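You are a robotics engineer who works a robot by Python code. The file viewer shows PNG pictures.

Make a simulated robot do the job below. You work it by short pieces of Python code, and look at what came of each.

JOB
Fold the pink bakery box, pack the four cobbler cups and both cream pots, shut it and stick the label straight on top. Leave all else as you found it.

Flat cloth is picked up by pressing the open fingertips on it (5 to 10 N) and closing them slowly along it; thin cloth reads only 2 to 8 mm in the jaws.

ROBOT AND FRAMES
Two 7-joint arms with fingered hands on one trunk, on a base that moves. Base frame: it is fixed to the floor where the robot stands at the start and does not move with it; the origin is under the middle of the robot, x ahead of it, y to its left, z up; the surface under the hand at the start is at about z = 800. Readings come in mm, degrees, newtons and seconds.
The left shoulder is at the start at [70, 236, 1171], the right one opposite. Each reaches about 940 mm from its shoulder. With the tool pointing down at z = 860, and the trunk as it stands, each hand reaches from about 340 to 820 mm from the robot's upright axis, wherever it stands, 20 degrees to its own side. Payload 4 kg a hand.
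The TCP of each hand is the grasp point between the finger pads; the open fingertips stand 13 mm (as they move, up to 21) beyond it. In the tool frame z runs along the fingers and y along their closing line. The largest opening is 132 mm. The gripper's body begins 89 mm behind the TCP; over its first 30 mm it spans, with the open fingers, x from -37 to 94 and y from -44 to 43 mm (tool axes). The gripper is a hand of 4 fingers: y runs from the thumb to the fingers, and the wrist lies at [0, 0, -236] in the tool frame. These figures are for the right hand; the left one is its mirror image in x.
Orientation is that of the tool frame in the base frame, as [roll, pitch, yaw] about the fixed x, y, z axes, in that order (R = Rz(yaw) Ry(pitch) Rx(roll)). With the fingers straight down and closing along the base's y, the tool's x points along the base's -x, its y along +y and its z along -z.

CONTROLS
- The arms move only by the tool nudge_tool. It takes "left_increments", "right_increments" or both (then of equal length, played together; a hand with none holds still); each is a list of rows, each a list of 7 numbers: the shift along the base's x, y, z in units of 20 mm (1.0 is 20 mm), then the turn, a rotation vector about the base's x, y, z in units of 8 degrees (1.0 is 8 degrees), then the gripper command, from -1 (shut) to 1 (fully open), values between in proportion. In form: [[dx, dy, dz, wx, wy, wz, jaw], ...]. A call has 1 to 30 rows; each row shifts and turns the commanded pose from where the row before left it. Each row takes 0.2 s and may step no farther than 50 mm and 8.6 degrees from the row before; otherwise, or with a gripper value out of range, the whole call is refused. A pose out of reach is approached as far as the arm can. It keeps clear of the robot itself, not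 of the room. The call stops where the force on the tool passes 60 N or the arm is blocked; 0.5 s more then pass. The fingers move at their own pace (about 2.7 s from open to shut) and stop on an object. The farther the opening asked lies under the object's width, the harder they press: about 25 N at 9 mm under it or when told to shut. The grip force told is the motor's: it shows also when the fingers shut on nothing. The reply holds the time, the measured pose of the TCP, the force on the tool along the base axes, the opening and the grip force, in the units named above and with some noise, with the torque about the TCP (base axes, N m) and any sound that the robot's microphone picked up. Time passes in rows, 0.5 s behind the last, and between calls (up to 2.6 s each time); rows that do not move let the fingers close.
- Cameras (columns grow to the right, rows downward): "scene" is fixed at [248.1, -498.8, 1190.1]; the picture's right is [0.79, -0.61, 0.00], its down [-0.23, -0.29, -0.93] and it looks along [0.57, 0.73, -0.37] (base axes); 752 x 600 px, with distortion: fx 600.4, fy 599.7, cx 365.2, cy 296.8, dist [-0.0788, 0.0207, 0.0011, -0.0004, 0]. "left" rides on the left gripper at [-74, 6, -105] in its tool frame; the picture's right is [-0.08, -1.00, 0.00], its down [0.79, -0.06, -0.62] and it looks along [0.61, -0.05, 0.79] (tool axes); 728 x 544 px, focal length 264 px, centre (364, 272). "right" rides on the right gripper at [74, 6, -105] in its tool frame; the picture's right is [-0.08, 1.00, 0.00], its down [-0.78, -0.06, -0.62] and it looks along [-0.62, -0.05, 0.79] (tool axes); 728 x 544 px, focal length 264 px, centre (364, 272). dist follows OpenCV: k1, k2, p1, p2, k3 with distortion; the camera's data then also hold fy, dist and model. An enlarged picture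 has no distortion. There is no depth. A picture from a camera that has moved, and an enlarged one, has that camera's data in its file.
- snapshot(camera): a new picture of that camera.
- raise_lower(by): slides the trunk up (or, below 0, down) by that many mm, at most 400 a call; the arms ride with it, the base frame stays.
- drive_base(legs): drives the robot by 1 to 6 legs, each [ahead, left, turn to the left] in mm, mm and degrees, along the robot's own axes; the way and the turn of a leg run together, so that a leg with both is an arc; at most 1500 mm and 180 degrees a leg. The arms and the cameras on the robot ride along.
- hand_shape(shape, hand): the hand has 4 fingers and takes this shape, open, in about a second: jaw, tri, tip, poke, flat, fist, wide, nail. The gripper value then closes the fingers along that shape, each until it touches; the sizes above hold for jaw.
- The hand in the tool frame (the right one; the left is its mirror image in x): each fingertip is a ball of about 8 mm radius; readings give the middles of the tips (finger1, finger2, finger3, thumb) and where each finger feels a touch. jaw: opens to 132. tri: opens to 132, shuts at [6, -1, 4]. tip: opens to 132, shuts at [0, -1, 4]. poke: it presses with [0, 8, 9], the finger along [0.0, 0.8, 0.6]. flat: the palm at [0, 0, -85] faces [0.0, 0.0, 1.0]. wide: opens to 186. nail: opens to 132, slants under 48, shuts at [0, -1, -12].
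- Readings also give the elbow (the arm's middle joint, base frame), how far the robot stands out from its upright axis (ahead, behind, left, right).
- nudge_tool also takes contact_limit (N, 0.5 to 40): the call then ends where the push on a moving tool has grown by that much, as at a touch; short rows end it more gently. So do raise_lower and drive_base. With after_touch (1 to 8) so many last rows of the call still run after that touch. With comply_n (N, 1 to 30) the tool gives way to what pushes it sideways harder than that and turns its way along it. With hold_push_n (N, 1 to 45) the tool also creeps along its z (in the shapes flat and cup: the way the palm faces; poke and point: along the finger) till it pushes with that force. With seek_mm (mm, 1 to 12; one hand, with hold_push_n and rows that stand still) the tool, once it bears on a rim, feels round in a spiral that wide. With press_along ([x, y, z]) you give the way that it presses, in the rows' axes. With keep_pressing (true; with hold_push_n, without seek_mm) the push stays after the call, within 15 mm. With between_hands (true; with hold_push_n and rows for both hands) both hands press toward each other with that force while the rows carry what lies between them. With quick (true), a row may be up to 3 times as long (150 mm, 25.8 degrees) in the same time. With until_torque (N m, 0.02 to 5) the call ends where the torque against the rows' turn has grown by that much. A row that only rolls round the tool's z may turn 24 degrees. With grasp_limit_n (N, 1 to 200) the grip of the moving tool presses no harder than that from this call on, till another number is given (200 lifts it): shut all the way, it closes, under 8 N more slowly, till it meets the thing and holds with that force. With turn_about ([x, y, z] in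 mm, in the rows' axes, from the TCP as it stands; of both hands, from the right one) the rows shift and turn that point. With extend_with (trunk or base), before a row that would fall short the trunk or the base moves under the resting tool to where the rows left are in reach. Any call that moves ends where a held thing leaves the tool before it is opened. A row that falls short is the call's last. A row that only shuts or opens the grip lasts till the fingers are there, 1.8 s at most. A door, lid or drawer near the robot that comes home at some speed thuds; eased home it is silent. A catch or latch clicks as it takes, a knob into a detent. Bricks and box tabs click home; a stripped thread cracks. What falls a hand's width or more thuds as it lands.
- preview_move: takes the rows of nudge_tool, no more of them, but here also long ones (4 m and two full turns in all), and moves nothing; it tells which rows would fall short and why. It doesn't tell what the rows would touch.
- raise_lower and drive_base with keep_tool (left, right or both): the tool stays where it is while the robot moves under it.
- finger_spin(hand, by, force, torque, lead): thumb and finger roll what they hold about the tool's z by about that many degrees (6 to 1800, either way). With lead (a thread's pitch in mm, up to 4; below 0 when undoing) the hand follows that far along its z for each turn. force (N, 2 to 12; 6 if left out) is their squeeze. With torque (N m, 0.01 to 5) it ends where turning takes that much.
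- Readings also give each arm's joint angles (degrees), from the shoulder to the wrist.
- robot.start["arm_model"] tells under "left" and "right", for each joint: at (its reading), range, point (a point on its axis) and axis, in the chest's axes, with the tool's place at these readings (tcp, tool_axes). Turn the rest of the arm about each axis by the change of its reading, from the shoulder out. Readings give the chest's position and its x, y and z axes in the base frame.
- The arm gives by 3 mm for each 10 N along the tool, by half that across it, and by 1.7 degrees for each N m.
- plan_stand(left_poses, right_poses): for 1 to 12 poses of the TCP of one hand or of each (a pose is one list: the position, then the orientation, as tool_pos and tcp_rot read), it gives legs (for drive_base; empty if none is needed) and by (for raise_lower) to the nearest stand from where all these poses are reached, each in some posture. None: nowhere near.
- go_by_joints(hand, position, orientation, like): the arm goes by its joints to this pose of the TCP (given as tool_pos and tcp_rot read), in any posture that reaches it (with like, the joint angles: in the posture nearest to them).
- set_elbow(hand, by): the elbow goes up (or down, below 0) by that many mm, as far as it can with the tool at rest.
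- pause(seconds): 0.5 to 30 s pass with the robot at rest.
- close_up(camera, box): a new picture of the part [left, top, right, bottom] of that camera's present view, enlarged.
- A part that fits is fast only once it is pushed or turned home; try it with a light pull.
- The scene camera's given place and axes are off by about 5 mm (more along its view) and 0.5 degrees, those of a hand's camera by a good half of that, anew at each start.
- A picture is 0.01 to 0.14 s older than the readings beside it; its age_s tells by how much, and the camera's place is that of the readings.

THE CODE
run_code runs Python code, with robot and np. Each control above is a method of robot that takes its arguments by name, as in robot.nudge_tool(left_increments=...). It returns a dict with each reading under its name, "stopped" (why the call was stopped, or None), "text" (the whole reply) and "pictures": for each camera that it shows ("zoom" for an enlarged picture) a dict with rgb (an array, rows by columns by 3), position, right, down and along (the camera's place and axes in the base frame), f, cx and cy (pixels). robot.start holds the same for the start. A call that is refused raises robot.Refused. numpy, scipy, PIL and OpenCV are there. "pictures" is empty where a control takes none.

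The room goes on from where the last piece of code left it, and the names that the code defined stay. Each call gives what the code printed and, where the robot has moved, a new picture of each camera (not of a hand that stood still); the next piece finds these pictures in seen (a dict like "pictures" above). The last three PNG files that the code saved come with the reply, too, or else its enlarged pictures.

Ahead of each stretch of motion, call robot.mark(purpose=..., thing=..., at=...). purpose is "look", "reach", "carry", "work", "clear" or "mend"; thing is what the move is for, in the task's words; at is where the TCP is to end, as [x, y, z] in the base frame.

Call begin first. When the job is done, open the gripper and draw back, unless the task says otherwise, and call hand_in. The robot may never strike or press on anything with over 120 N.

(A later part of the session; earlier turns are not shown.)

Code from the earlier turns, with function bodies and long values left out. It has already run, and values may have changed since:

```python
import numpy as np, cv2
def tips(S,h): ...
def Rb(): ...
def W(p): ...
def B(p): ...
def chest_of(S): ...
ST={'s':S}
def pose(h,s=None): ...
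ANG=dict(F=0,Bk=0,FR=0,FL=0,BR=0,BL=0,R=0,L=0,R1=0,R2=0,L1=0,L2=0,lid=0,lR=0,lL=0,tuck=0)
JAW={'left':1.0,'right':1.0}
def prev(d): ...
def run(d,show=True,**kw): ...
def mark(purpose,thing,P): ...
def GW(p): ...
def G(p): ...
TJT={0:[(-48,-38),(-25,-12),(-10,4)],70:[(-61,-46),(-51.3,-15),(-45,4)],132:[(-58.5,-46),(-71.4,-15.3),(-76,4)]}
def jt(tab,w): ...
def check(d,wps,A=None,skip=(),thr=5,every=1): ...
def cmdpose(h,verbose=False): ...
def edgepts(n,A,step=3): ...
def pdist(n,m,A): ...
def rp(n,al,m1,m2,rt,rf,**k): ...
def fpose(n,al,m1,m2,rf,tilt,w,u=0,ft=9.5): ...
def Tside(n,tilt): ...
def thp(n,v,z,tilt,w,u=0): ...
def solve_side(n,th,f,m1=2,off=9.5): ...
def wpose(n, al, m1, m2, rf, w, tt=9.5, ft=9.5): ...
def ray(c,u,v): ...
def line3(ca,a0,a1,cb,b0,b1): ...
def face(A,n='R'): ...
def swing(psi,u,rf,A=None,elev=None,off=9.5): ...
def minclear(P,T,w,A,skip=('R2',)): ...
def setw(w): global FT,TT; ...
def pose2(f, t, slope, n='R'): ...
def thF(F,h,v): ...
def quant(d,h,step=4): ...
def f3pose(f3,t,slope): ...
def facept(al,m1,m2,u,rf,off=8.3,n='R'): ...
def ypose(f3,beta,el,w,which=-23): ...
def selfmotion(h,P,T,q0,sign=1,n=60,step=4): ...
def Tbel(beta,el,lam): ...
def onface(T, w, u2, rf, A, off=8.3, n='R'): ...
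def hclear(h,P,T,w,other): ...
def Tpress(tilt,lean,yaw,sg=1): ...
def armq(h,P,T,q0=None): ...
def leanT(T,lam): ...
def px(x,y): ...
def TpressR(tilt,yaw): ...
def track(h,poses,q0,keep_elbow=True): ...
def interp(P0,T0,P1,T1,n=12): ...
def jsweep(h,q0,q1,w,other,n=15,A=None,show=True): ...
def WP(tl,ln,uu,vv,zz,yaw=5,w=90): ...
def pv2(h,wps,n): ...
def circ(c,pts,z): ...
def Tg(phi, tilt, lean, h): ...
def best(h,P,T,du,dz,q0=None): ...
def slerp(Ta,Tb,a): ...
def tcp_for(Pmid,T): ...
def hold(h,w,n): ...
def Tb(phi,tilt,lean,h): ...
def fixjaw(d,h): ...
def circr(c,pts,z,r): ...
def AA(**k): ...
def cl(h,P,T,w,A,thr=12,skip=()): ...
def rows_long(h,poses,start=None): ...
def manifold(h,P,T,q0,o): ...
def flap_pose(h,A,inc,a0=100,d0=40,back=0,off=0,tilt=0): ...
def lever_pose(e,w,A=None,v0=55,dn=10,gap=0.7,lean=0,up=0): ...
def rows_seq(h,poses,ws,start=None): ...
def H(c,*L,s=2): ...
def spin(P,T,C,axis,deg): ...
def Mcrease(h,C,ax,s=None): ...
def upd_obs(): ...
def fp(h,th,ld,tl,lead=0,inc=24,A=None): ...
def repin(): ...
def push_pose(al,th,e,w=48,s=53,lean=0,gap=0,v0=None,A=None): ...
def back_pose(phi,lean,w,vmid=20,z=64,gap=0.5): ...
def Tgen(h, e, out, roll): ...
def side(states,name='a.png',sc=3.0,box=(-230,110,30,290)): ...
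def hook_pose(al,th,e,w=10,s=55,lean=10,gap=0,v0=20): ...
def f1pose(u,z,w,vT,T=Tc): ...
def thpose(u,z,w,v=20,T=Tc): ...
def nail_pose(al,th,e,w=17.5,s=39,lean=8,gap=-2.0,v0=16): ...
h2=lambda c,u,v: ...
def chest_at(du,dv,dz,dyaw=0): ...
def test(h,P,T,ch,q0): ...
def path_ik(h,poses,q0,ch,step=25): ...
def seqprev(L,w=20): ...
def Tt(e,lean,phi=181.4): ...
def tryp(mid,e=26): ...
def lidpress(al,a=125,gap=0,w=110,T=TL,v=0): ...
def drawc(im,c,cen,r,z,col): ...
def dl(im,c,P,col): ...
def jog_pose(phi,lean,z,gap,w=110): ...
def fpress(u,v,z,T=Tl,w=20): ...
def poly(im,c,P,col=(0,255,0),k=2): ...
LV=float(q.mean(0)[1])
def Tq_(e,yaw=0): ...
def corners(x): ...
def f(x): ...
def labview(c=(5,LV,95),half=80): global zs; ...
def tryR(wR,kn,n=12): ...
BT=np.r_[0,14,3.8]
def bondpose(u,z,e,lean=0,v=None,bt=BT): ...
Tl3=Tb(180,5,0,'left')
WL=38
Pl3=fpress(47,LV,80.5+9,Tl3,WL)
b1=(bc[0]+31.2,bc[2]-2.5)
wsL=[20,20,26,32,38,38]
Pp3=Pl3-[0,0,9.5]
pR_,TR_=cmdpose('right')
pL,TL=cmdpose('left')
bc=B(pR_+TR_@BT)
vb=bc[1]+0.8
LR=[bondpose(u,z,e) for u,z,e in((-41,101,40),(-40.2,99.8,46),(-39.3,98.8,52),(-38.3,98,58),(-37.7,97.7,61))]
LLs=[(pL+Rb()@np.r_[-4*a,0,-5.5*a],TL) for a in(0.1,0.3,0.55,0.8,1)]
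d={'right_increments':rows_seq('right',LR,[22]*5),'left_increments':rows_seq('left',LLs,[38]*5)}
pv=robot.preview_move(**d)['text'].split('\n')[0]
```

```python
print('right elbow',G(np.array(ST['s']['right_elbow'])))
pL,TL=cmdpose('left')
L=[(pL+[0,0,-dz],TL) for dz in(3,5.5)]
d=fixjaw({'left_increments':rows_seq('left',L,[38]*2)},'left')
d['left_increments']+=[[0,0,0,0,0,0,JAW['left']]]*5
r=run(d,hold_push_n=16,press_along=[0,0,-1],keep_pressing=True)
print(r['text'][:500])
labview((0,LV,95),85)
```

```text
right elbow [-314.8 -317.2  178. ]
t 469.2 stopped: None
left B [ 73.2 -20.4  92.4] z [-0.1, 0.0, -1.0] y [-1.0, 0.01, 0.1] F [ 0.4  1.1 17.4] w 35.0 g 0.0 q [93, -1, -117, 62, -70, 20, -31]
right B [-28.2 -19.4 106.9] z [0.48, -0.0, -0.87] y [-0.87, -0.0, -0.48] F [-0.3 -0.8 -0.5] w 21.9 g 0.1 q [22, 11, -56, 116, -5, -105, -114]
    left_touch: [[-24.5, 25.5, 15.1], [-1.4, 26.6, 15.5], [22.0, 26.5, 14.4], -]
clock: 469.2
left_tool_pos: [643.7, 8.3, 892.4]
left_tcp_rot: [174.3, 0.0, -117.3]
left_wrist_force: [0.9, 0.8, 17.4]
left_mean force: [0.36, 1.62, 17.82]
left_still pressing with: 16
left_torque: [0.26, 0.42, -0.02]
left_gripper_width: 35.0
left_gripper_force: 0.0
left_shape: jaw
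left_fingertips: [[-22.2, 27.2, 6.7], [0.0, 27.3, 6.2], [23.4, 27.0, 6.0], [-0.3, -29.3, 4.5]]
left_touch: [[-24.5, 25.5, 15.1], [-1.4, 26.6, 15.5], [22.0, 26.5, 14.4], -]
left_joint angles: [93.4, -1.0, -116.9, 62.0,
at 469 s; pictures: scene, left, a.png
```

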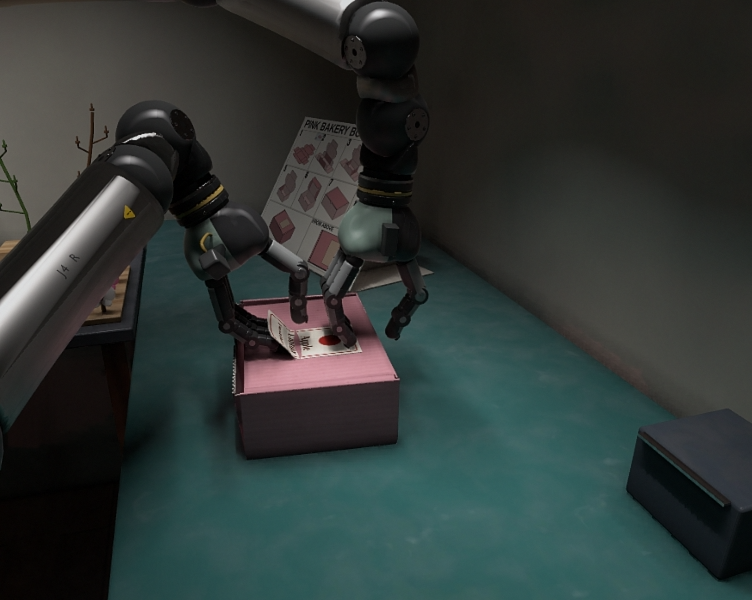

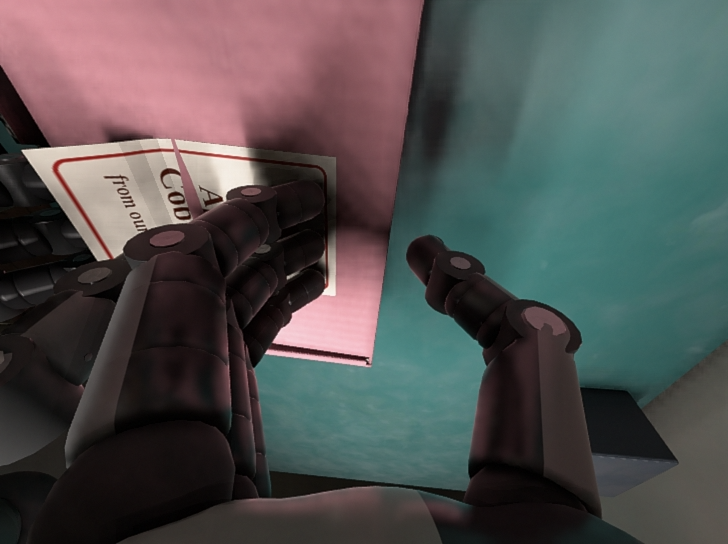

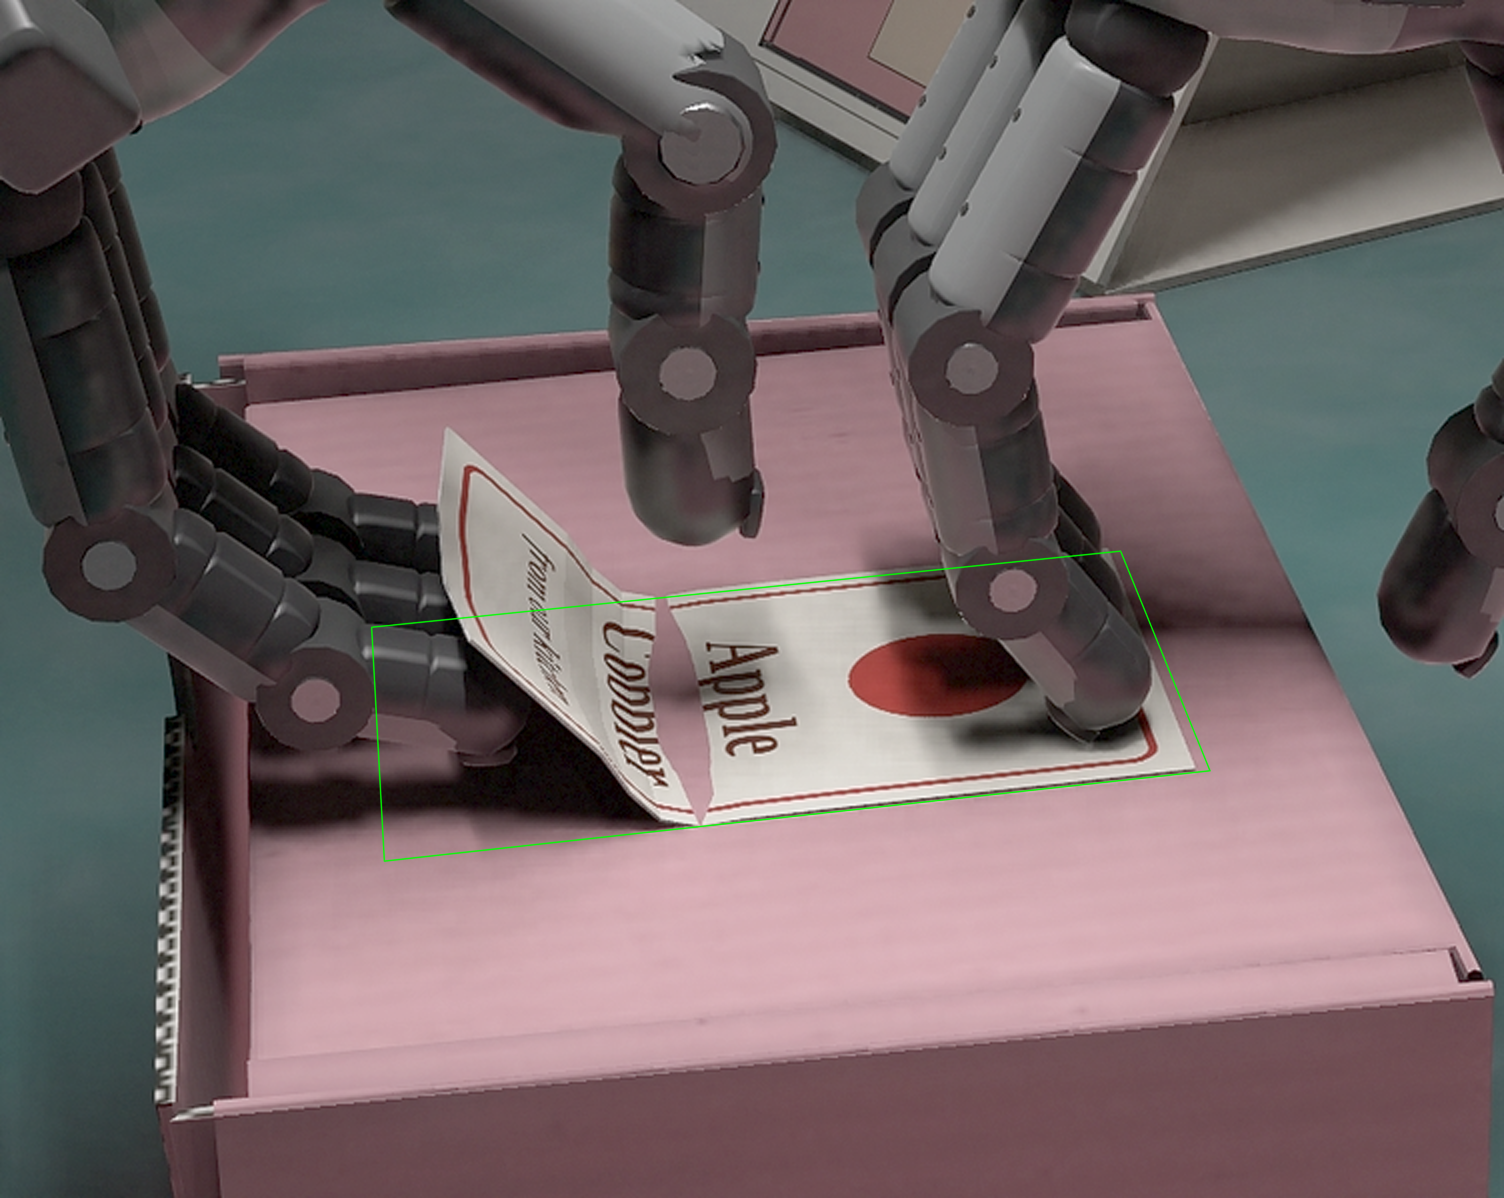

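```python
pR_,TR_=cmdpose('right')
L=[(pR_+Rb()@np.r_[-du,0,dz],TR_) for du,dz in((3,0),(8,0),(13,0.3),(18,0.8),(23,1.5),(28,3),(32,5))]
d=fixjaw({'right_increments':rows_seq('right',L,[22]*len(L))},'right')
pv=robot.preview_move(**d)['text'].split('\n')[0];print(pv)
if 'every row is in reach' in pv:
    mark('clear','label',L[-1][0])
    r=run(d,contact_limit=5)
    print('right elbow',G(np.array(ST['s']['right_elbow'])))
    labview((-5,LV,95),85)
```

```text
every row is in reach
t 471.6 stopped: None
left B [ 73.3 -20.5  92.1] z [-0.1, -0.0, -1.0] y [-1.0, 0.0, 0.1] F [ 1.6  1.1 16.2] w 36.5 g 0.0 q [93, -1, -117, 62, -70, 20, -31]
right B [-60.7 -19.3 111.4] z [0.48, -0.0, -0.87] y [-0.87, -0.0, -0.48] F [-0.4 -0.2 -0.2] w 22.6 g 0.2 q [22, 13, -60, 120, -4, -108, -111]
    left_touch: [[-22.8, 25.6, 14.7], [-0.4, 27.5, 14.6], [22.7, 27.0, 15.5], -]
right elbow [-315.5 -324.7  181.1]
at 472 s; pictures: scene, right, a.png
```

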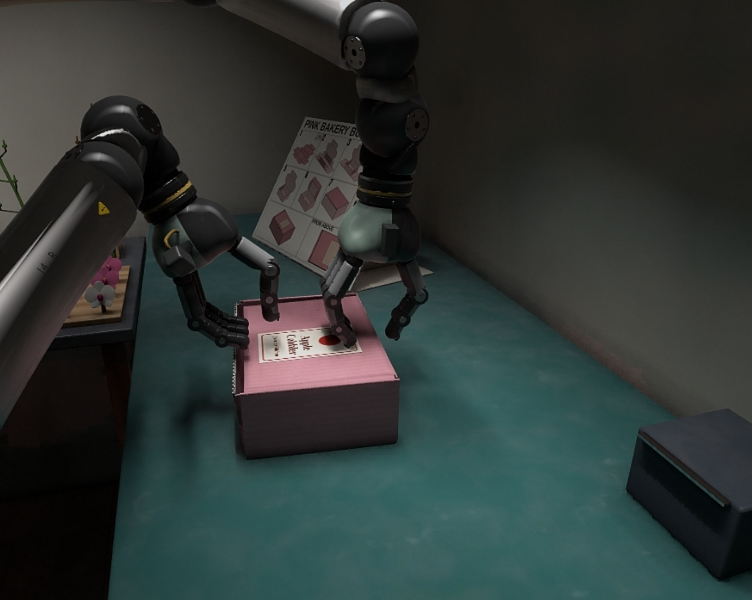

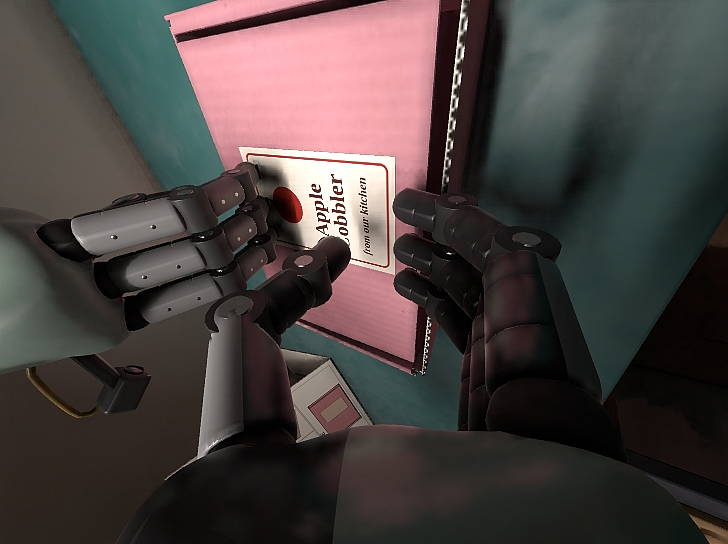

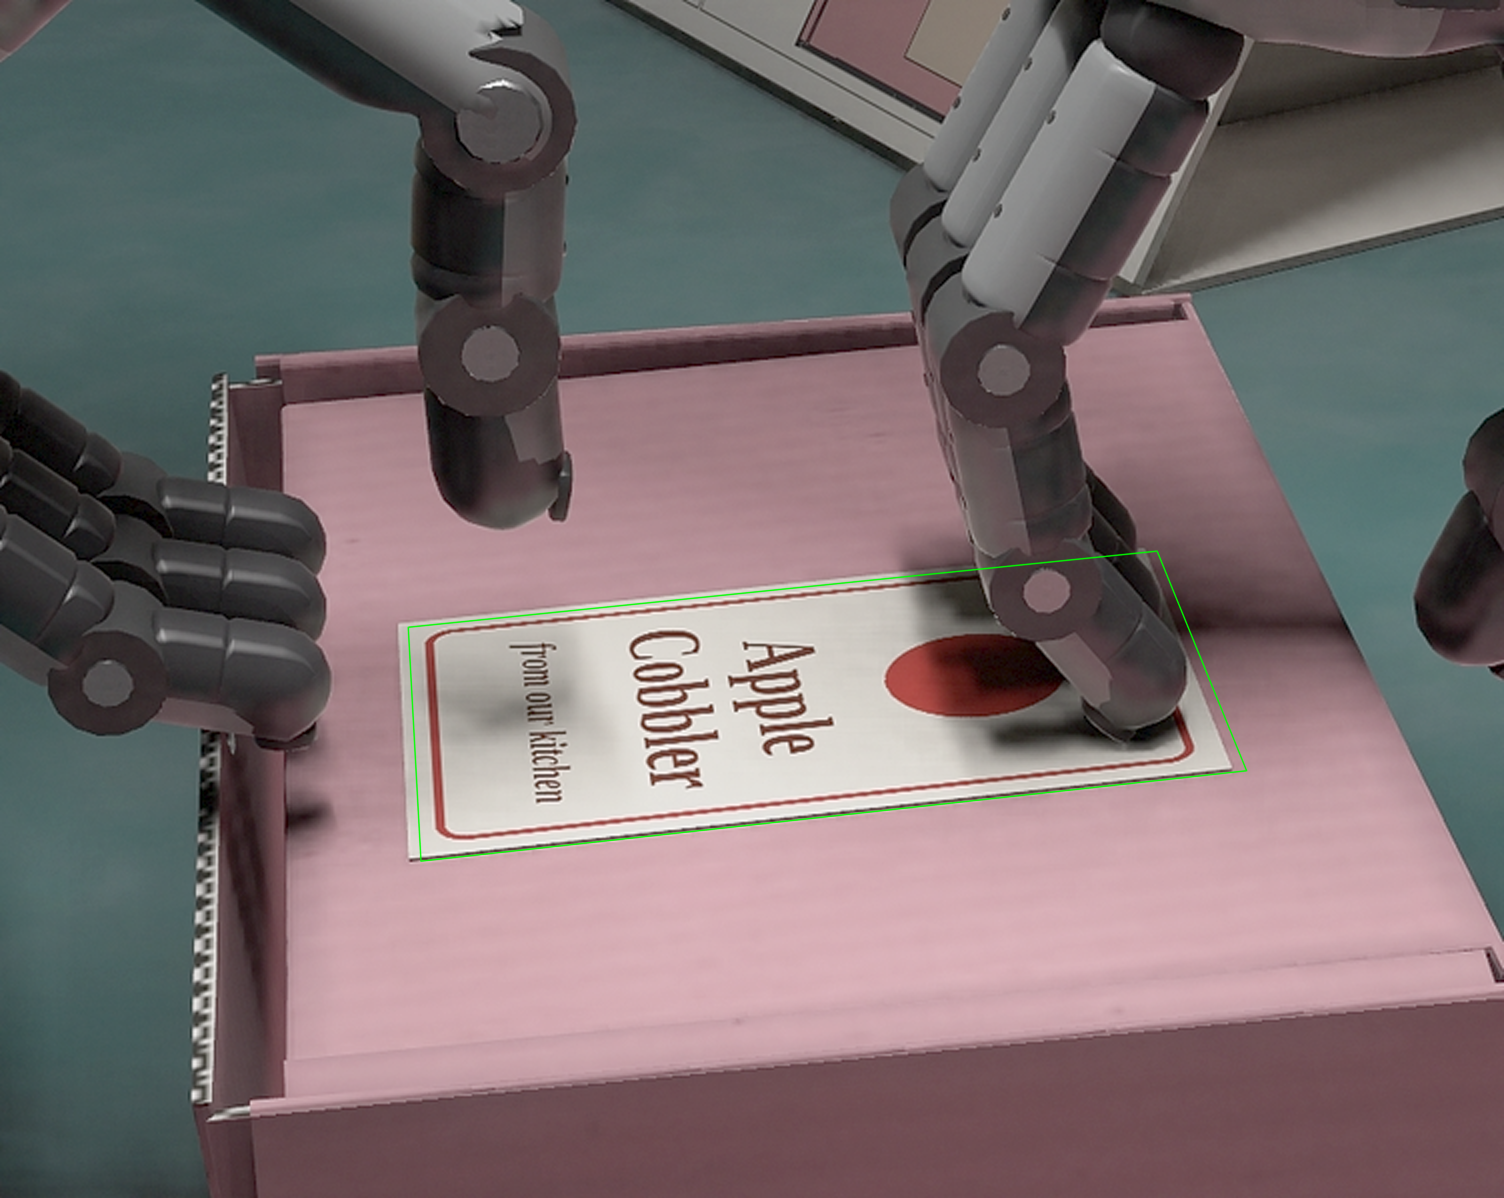

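```python
pR_,TR_=cmdpose('right')
opts={'a':[(W([-72,-45,135]),Tb(180,-32,3,'right'),30),(W([-70,-150,160]),Tb(180,-42,8,'right'),70),(W([-40,-260,170]),Tb(180,-48,8,'right'),110)],
      'b':[(W([-75,-40,135]),Tb(180,-32,5,'right'),30),(W([-95,-140,150]),Tb(180,-35,15,'right'),70),(W([-100,-240,150]),Tb(180,-35,22,'right'),110)],
      'c':[(W([-75,-40,135]),TR_,30),(W([-90,-140,150]),TR_,70),(W([-90,-240,150]),TR_,110)],
      'd':[(W([-72,-45,135]),Tb(180,-34,2,'right'),30),(W([-65,-150,145]),Tb(180,-48,4,'right'),70),(W([-25,-270,140]),Tb(180,-58,4,'right'),110)]}
kn=[2,3,3.2]
for k,wR in opts.items():
    d,t=tryR(wR,kn,11);print(k,len(d['right_increments']),t);check(d,{'right':wR,'knots':kn},A=ANG,thr=8)
    q,wst,m,el=path_ik('right',[w[:2] for w in wR],ST['s']['right_joint angles'],chest_of(ST['s']));print('   ',q.round(),round(wst),round(m),el.round())
```

```text
a 11 right hand would fall short: row 7, 8, 9, 10 (row 7: joint 4 at its end (1 is at the shoulder); short by 29.0 mm and 2.0 degrees; the last pose is in reach with the trunk moved by 50.0 mm; with extend_with the robot look
    [ -11.   -5.   24.  144.  -84.  -67. -111.] 18 0 [-500. -255.  149.]
b 11 right hand would fall short: row 6, 7, 8, 9, 10, 11 (row 6: joint 4 at its end (1 is at the shoulder); short by 12.0 mm and 1.0 degrees; the last pose is in reach with the trunk moved by 50.0 mm; with extend_with the rob
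    [  28.   47.  -86.  144.   84.  -86. -172.] 93 0 [-336. -509.  267.]
c 11 right hand would fall short: row 9, 10, 11 (row 9: joint 4, 5 at its end (1 is at the shoulder); short by 27.0 mm and 0.0 degrees; the last pose is in reach with the trunk moved by 50.0 mm; with extend_with the robot loo
    [  57.   51. -109.  144.   84. -106. -158.] 19 0 [-259. -524.  355.]
d 11 every row is in reach
    [  87.   42. -132.  140.  -81.  -91.   24.] 0 3 [-186. -488.  462.]
at 472 s; pictures: scene
```

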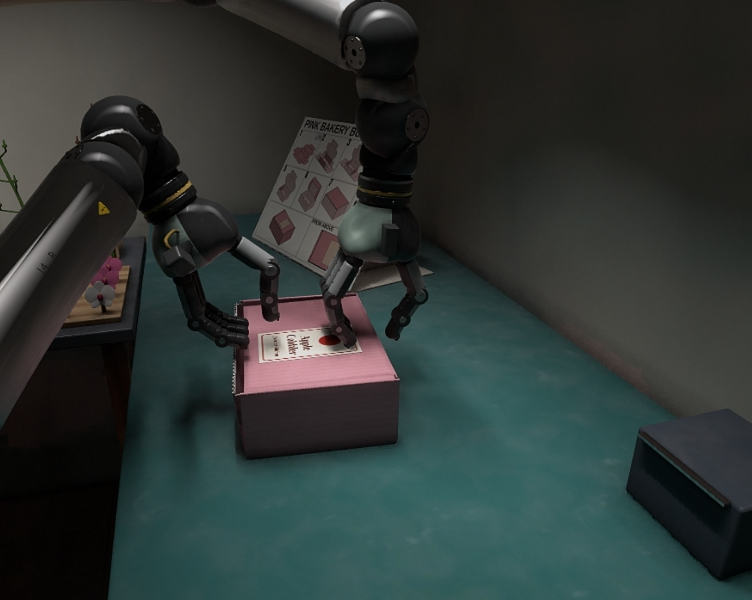

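```python
wR=[(W([-68,-42,134]),TR_,30),(W([-70,-110,155]),Tb(180,-31,0,'right'),65),(W([-62,-190,160]),Tb(180,-33,0,'right'),100)]
kn=[2,2.4,2.8]
d,t=tryR(wR,kn,9);print(len(d['right_increments']),t);check(d,{'right':wR,'knots':kn},A=ANG,thr=10)
q,wst,m,el=path_ik('right',[w[:2] for w in wR],ST['s']['right_joint angles'],chest_of(ST['s']));print(q.round(),round(wst),round(m),el.round())
Tl4=Tb(180,-6,0,'left');print(hclear('right',*wR[-1][:2],100,('left',fpress(-50,LV,78,Tl4,38),Tl4,38)))
if 'every row is in reach' in t:
    mark('clear','label',wR[-1][0])
    r=run(d);print('right elbow',G(np.array(ST['s']['right_elbow'])))
```

```text
9 every row is in reach
[   1.   29.  -34.  143.    2. -103. -134.] 0 1 [-428. -428.  183.]
(np.float64(87.0), 'block', 'block')
t 473.9 stopped: None
left B [ 73.4 -19.2  91.8] z [-0.1, -0.0, -1.0] y [-1.0, 0.01, 0.1] F [ 0.7  1.8 15.5] w 37.1 g 0.0 q [93, -1, -117, 62, -70, 20, -31]
right B [ -60.5 -191.1  159.5] z [0.55, 0.01, -0.84] y [-0.84, 0.0, -0.55] F [0.4 0.3 0.7] w 77.1 g 0.0 q [3, 32, -38, 144, 8, -103, -136]
    left_touch: [[-23.2, 26.3, 14.6], [0.0, 27.3, 14.3], [22.8, 27.0, 14.3], -]
right elbow [-417.4 -442.5  187.2]
at 474 s; pictures: scene, right
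```

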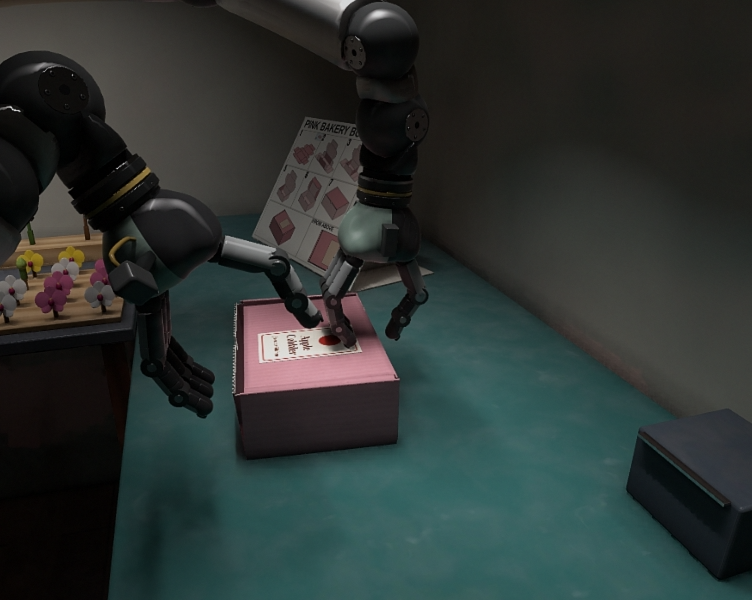

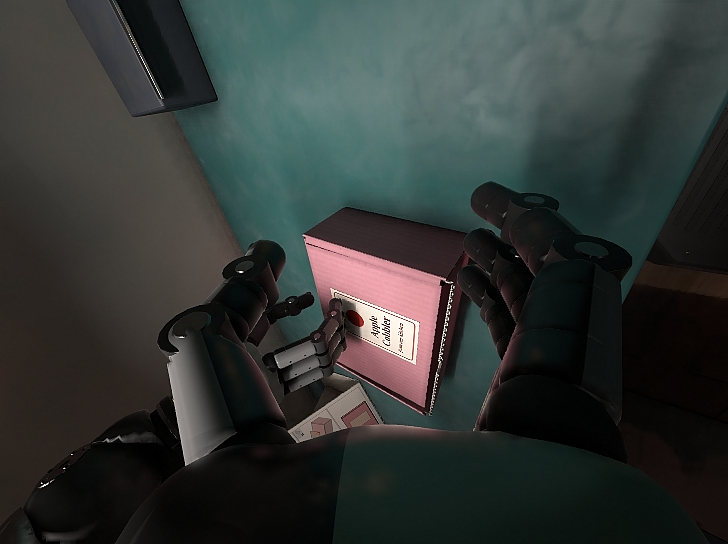

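```python
P,T=pose('left');NT=np.r_[0,27,14.5];c0=B(P+T@NT);print(c0)
def wp(u,e): 
    T_=Tb(180,-(90-e),0,'left');return W([u,c0[1],c0[2]+(u-c0[0])*0.026])-T_@NT,T_
e0=95.6
L=[wp(u,e) for u,e in((c0[0]-2,91.5),(c0[0]-7,87.5),(c0[0]-14,84.5),(c0[0]-22,84),(c0[0]-30,84))]
for p_,t_ in L: print(B(p_).round(0),cl('left',p_,t_,37,ANG,thr=8),B(p_+t_@np.r_[0,jt(TJT,37)[2]]).round(0))
R=rows_seq('left',L,[38]*len(L),start=wp(c0[0],e0));d=fixjaw({'left_increments':R},'left')
mark('work','label',wp(-50,84)[0])
r=run(d,hold_push_n=12,press_along=[0,0,-1],keep_pressing=True)
print(r['text'][:420]);P,T=pose('left');print(B(P+T@NT))
labview((-5,LV,90),85)
```

```text
[ 45.1 -19.   80. ]
[ 70. -19.  94.] {'lid': (0.9, 'f1tip')} [ 99. -19.  89.]
[ 64. -19.  95.] {'lid': (0.9, 'f1tip')} [ 93. -19.  93.]
[ 57. -19.  97.] {'lid': (0.9, 'f1tip')} [ 85. -19.  95.]
[ 48. -19.  97.] {'lid': (0.9, 'f1tip')} [ 77. -19.  96.]
[ 40. -19.  96.] {'lid': (0.9, 'f1tip')} [ 69. -19.  95.]
t 475.8 stopped: None
left B [ 43.2 -20.9  96.6] z [0.12, -0.0, -0.99] y [-0.99, 0.01, -0.12] F [ 4.8 -0.4 14.4] w 36.1 g 0.0 q [95, 9, -113, 88, -66, -1, -16]
right B [ -60.3 -190.9  160. ] z [0.55, 0.0, -0.84] y [-0.84, -0.0, -0.55] F [-0.4 -0.1  0.1] w 100.4 g 0.1 q [3, 32, -38, 144, 8, -103, -136]
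    left_touch: [[-23.9, 24.0, 14.3], [-4.9, 25.3, 13.7], [19.5, 25.9, 13.3], -]
clock: 475.8
left_tool_pos: [616.7, 21.4, 896.6]
left_tcp_rot: [-173.2, -0.1, -117.3]
left_wrist_force: [4.1, -2.5, 14.4]
left_still pressing with: 12
left_torque: [0.21, 0.19, -0.01]
left_gripper_width: 36.1
left_gripper_force: 0.0
left_shape: jaw
left_fingertips: [[-23.3, 26.2, 4.6], [-0.4, 26.3, 5.3], [23.1, 26.5, 4.4], [-0.3, -29.3, 4.5]]
left_touch: [[-23.9, 24.0, 14.3], [-4.9, 25.3, 13.7], [19.5, 25.9, 13.3], -
[ 18.1 -20.7  79. ]
at 476 s; pictures: scene, right, left, a.png
```

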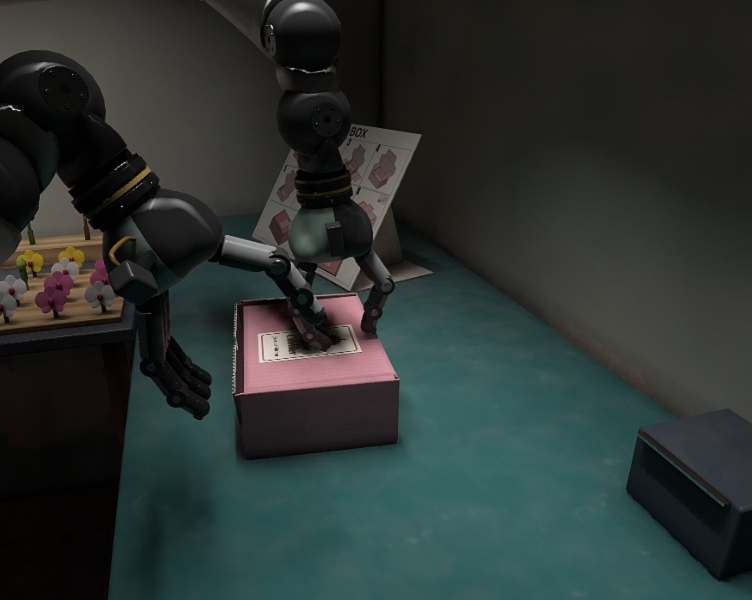

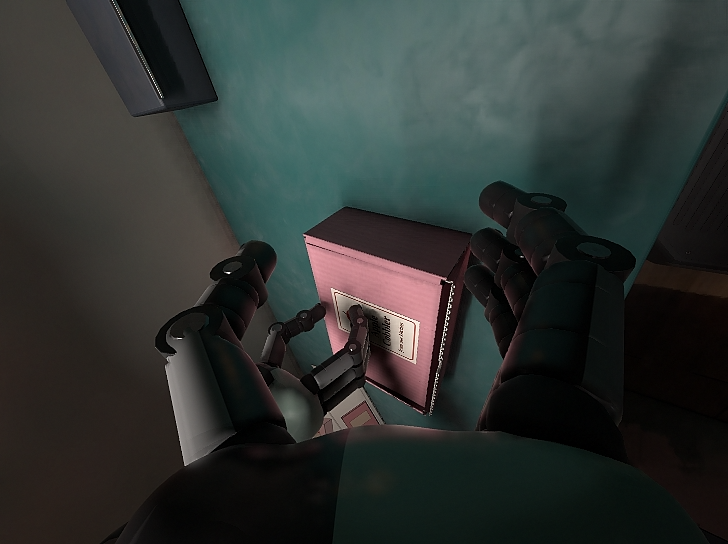

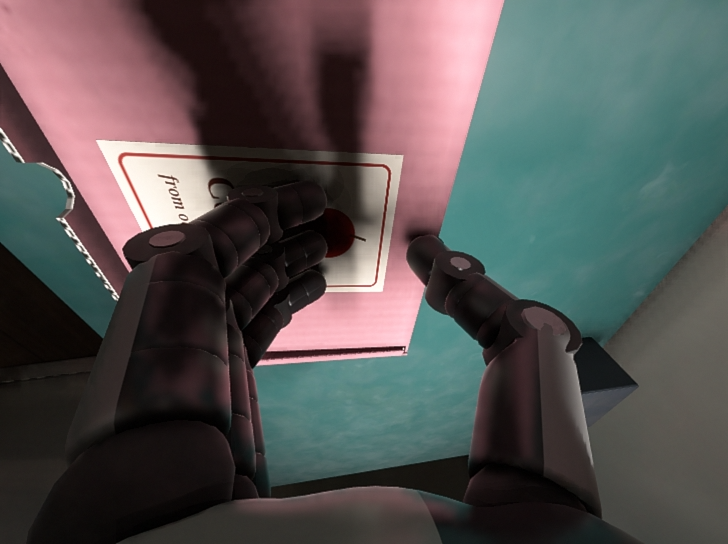

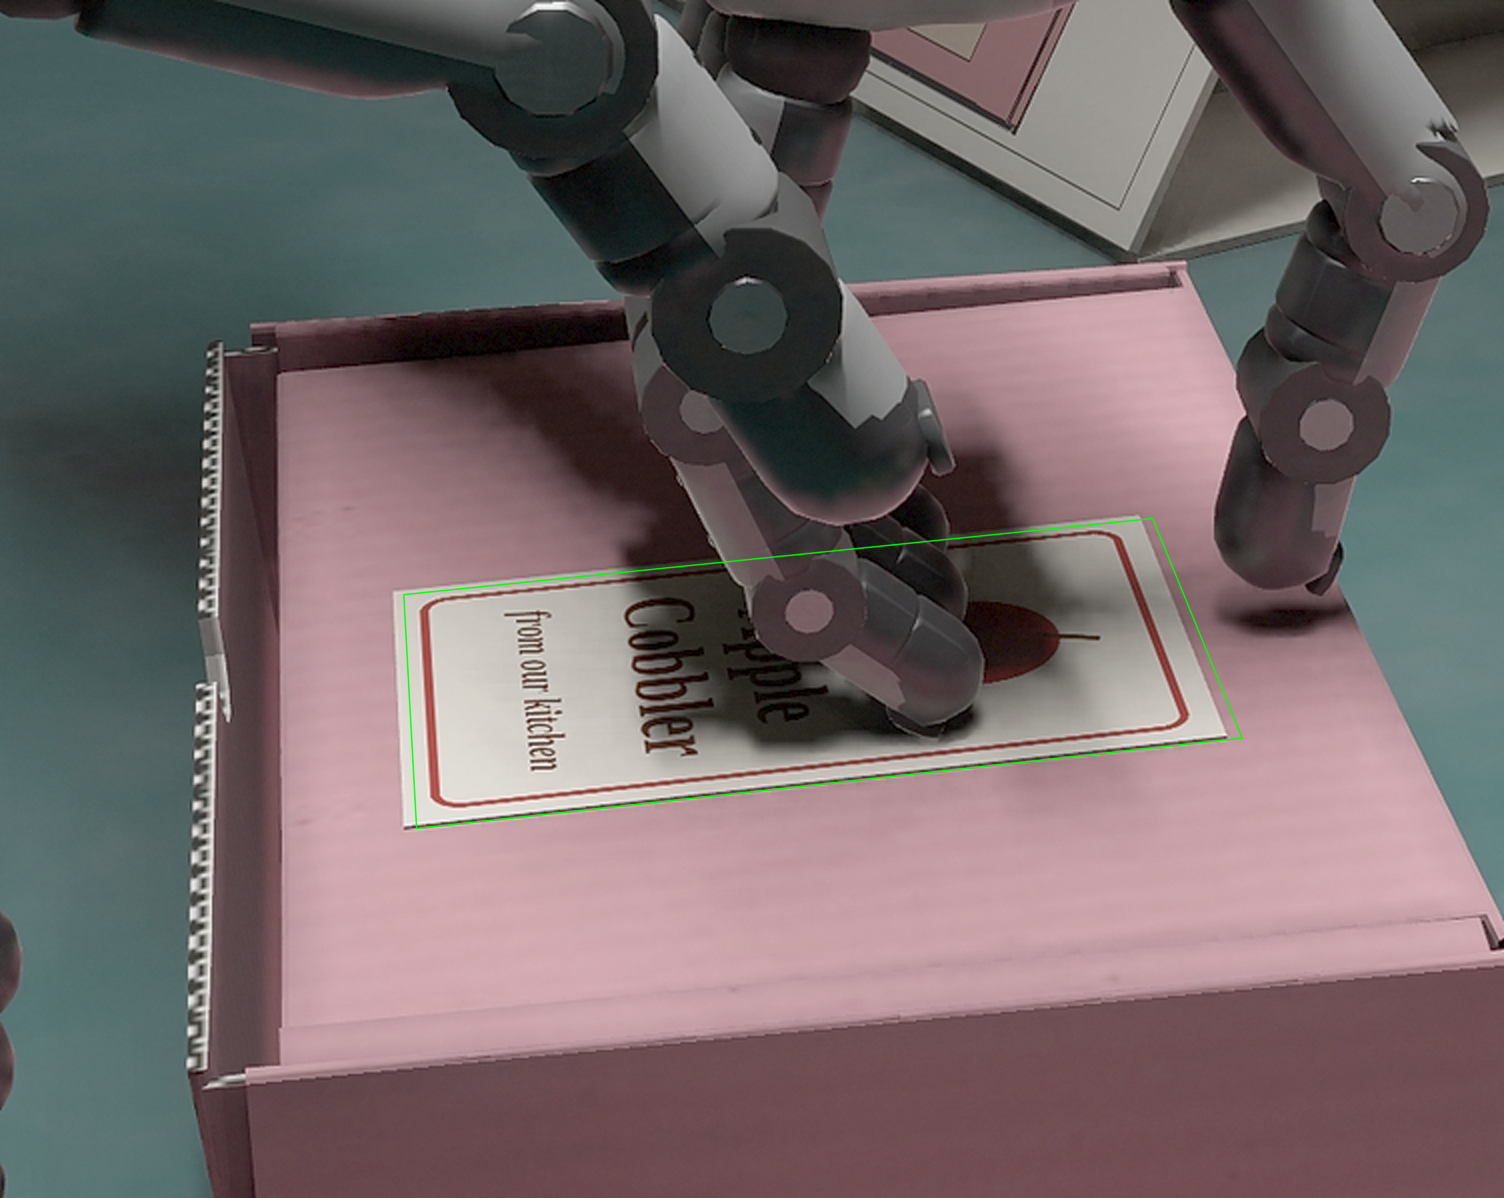

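```python
P,T=pose('left');c0=B(P+T@NT)
n=10;du=(-50-c0[0])/n
row=[float(x) for x in Rb()@np.r_[du,0,du*0.026]/20]+[0,0,0,JAW['left']]
d={'left_increments':[row]*n};prev(d)
r=run(d,hold_push_n=12,press_along=[0,0,-1])
print(r['text'][:420]);P,T=pose('left');print(B(P+T@NT))
labview((-5,LV,90),85)
```

```text
10 rows: every row is in reach
left fingertips at the last pose, as now bent (base frame): [[541.0, 86.0, 880.0], [530.0, 66.0, 880.0], [520.0, 45.0, 880.0], [579.0, 41.0, 887.0]]
t 478.3 stopped: None
left B [-27.2 -21.3  95.8] z [0.12, -0.0, -0.99] y [-0.99, 0.01, -0.12] F [3.9 0.9 9.8] w 35.8 g 0.0 q [95, 12, -112, 103, -68, -7, -5]
right B [ -60.2 -190.6  159.9] z [0.55, 0.0, -0.84] y [-0.84, -0.0, -0.55] F [-0.4  0.1 -0.3] w 100.4 g 0.1 q [3, 32, -38, 144, 8, -103, -136]
    left_touch: [[-24.5, 26.2, 15.5], [-0.1, 25.2, 15.3], [22.8, 27.1, 15.2], -]
clock: 478.3
left_tool_pos: [553.7, 52.9, 895.8]
left_tcp_rot: [-173.2, 0.0, -117.3]
left_wrist_force: [3.9, -1.0, 9.8]
left_torque: [0.14, 0.08, -0.02]
left_gripper_width: 35.8
left_gripper_force: 0.0
left_shape: jaw
left_fingertips: [[-23.3, 26.2, 4.6], [-0.4, 26.3, 5.3], [23.3, 27.2, 5.4], [-0.3, -29.3, 4.5]]
left_touch: [[-24.5, 26.2, 15.5], [-0.1, 25.2, 15.3], [22.8, 27.1, 15.2], -]
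left_joint angles: [94.7, 11.
[-52.3 -21.1  78.2]
at 478 s; pictures: scene, left, a.png
```

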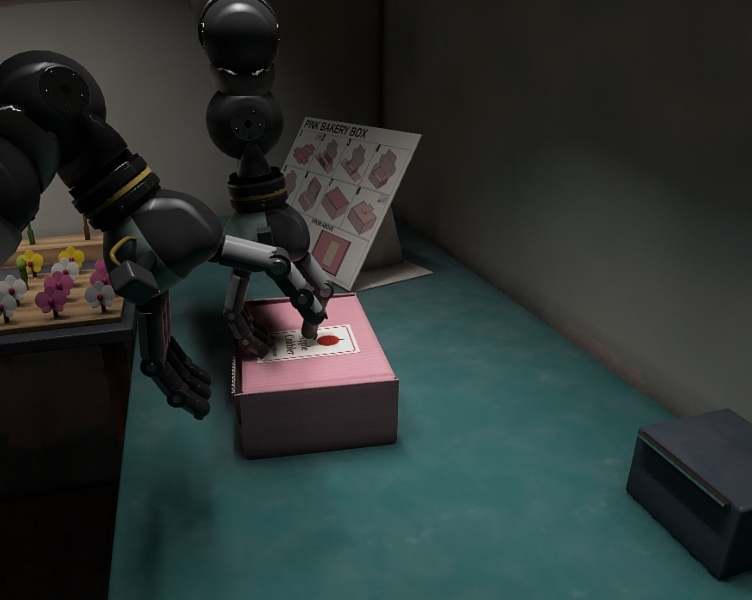

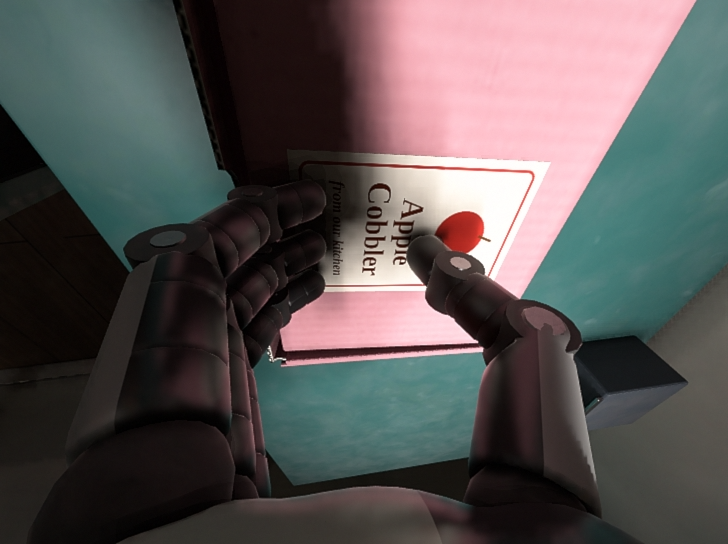

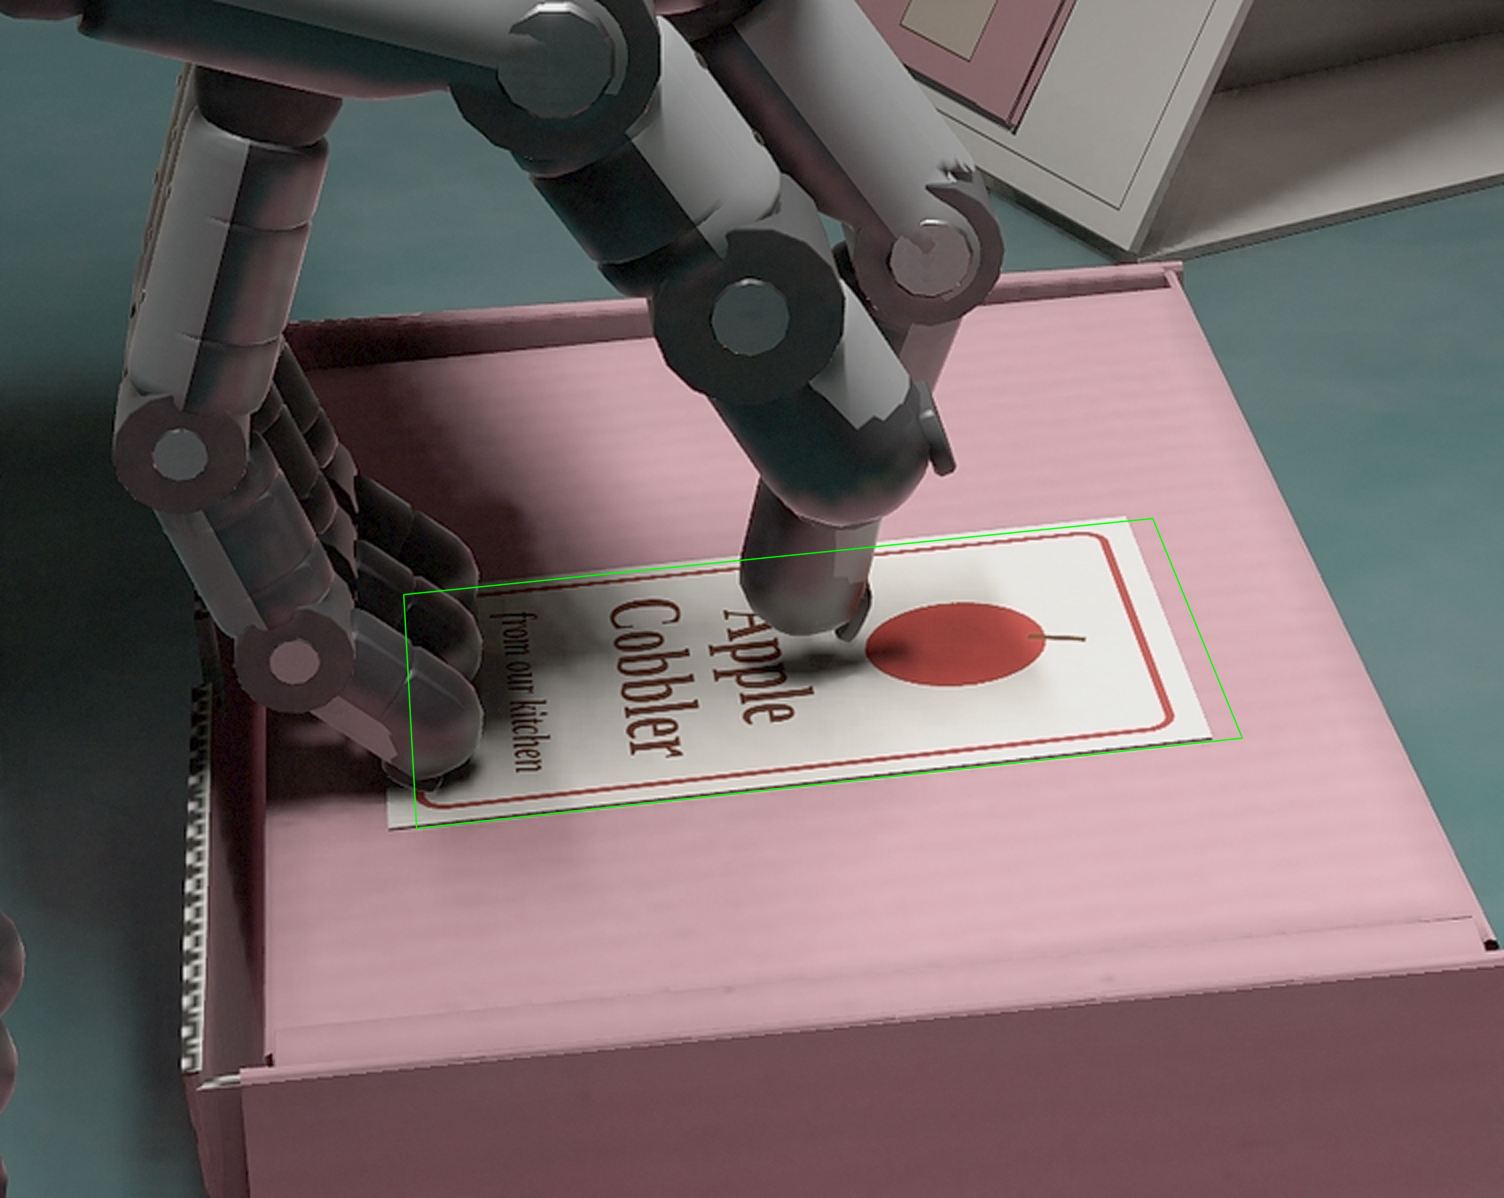

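```python
import inspect
print(pose('left')); print(cmdpose('left'))
print(B(pose('left')[0]), B(pose('right')[0]))
```

```text
(array([553.7,  52.9, 895.8]), array([[-0.5, -0.9,  0.1],
       [-0.9,  0.5, -0.1],
       [ 0. , -0.1, -1. ]]))
(array([552.8,  54.2, 890.2]), array([[-0.5, -0.9,  0.1],
       [-0.9,  0.5, -0.1],
       [ 0. , -0.1, -1. ]]))
[-27.2 -21.3  95.8] [ -60.2 -190.6  159.9]
at 478 s; pictures: scene
```

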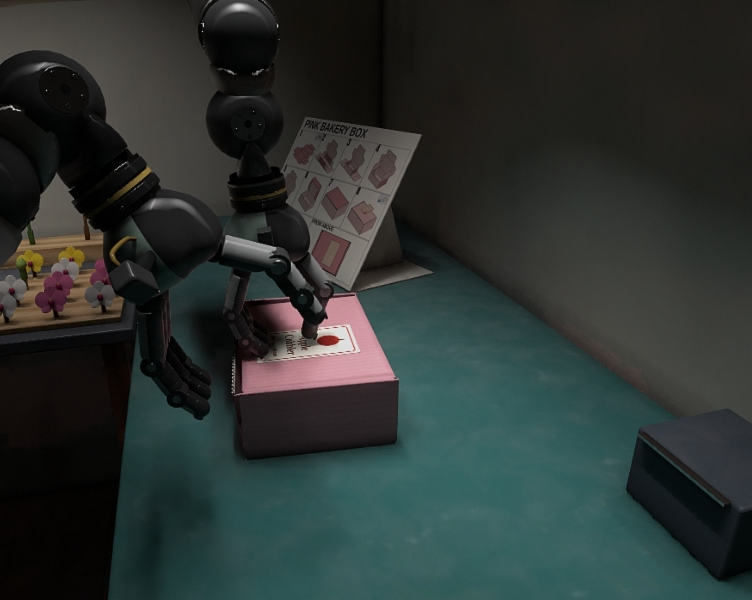

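```python
pL,TL=cmdpose('left');pR,TR=cmdpose('right')
print(B(pL),B(pR),JAW, ST['s'].get('right_joints'), [k for k in ST['s'].keys()])
bL=B(pL)
wL=(JAW['left']+1)*66
print(wL)
```

```text
[-28.6 -20.6  90.2] [ -61.4 -190.3  159.6] {'left': -0.4242424242424242, 'right': 0.5151515151515151} None ['stopped', 'text', 'clock', 'left_tool_pos', 'left_tcp_rot', 'left_wrist_force', 'left_torque', 'left_gripper_width', 'left_gripper_force', 'left_shape', 'left_fingertips', 'left_touch', 'left_joint angles', 'left_elbow', 'right_tool_pos', 'right_tcp_rot', 'right_wrist_force', 'right_torque', 'right_gripper_width', 'right_gripper_force', 'right_shape', 'right_fingertips', 'right_joint angles', 'right_elbow', "left joints allow a turn about the tool's z of", 'trunk travel left (down, up)', 'robot x, y, heading', 'stands out', 'chest position', 'chest axes', 'pictures']
38.0
at 478 s; pictures: scene
```

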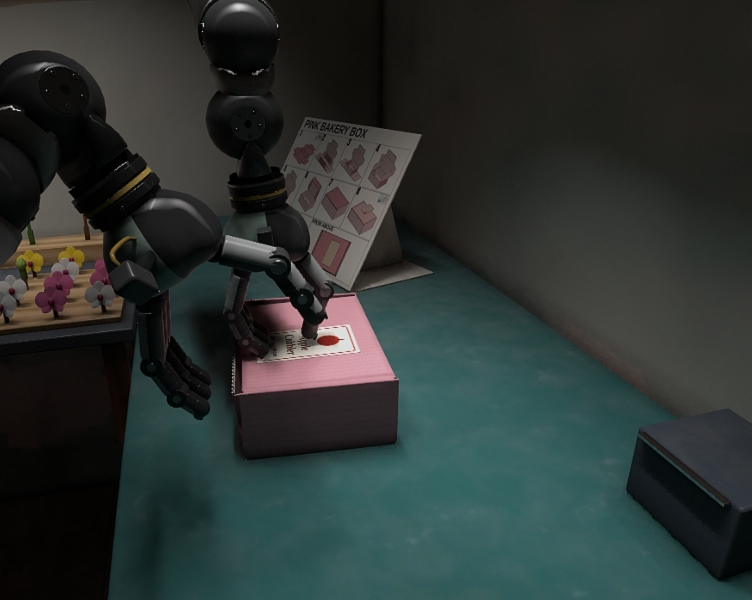

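```python
bR=B(pR)
Lp=[bL+np.array(x) for x in [(0,0,4),(0,0,10),(0,0,20),(0,2,36),(-1,8,58),(-3,20,82),(-5,38,104),(-7,58,122),(-9,76,134),(-10,88,140),(-10,93,142)]]
Lw=[38,38,38,38,56,72,86,100,100,100,100]
Rp=[bR+np.array([10,-50,40])*s for s in (0,0,0.03,0.1,0.22,0.38,0.56,0.73,0.87,0.96,1.0)]
d={'left_increments':rows_seq('left',[(W(list(p)),TL) for p in Lp],Lw,start=(pL,TL)),
   'right_increments':rows_seq('right',[(W(list(p)),TR) for p in Rp],[100]*11,start=(pR,TR))}
prev(d)
print(ST['s']['right_joint angles'],ST['s']['left_joint angles'],ST['s']['robot x, y, heading'],ST['s']['chest position'])
print(W(list(Lp[-1])),W(list(Rp[-1])),GW if not callable(GW) else G(W(list(Lp[-1]))))
```

```text
11 rows: right hand would fall short: row 6, 7, 8, 9, 10 (row 6: joint 4, 5 at its end (1 is at the shoulder); short by 11.0 mm and 0.0 degrees; the last pose is in reach with the trunk moved by 50.0 mm; with extend_with the robot looks for a place from which the rows are in reach)
left fingertips at the last pose, as now bent (base frame): [[574.0, 174.0, 1024.0], [563.0, 154.0, 1024.0], [552.0, 134.0, 1024.0], [612.0, 129.0, 1031.0]]
right fingertips at the last pose, as now bent (base frame): [[382.0, -131.0, 963.0], [392.0, -111.0, 964.0], [403.0, -90.0, 963.0], [480.0, -155.0, 1029.0]]
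[3.3, 32.1, -37.9, 143.9, 7.7, -103.2, -135.6] [94.7, 11.8, -111.6, 103.3, -68.2, -7.1, -4.8] [110.4, 219.8, -21.9] [111.5, 219.0, 1293.6]
[ 585.9  141.6 1032.2] [ 433.1 -131.5  999.6] [-60.4  68.4 232.2]
at 478 s; pictures: scene
```

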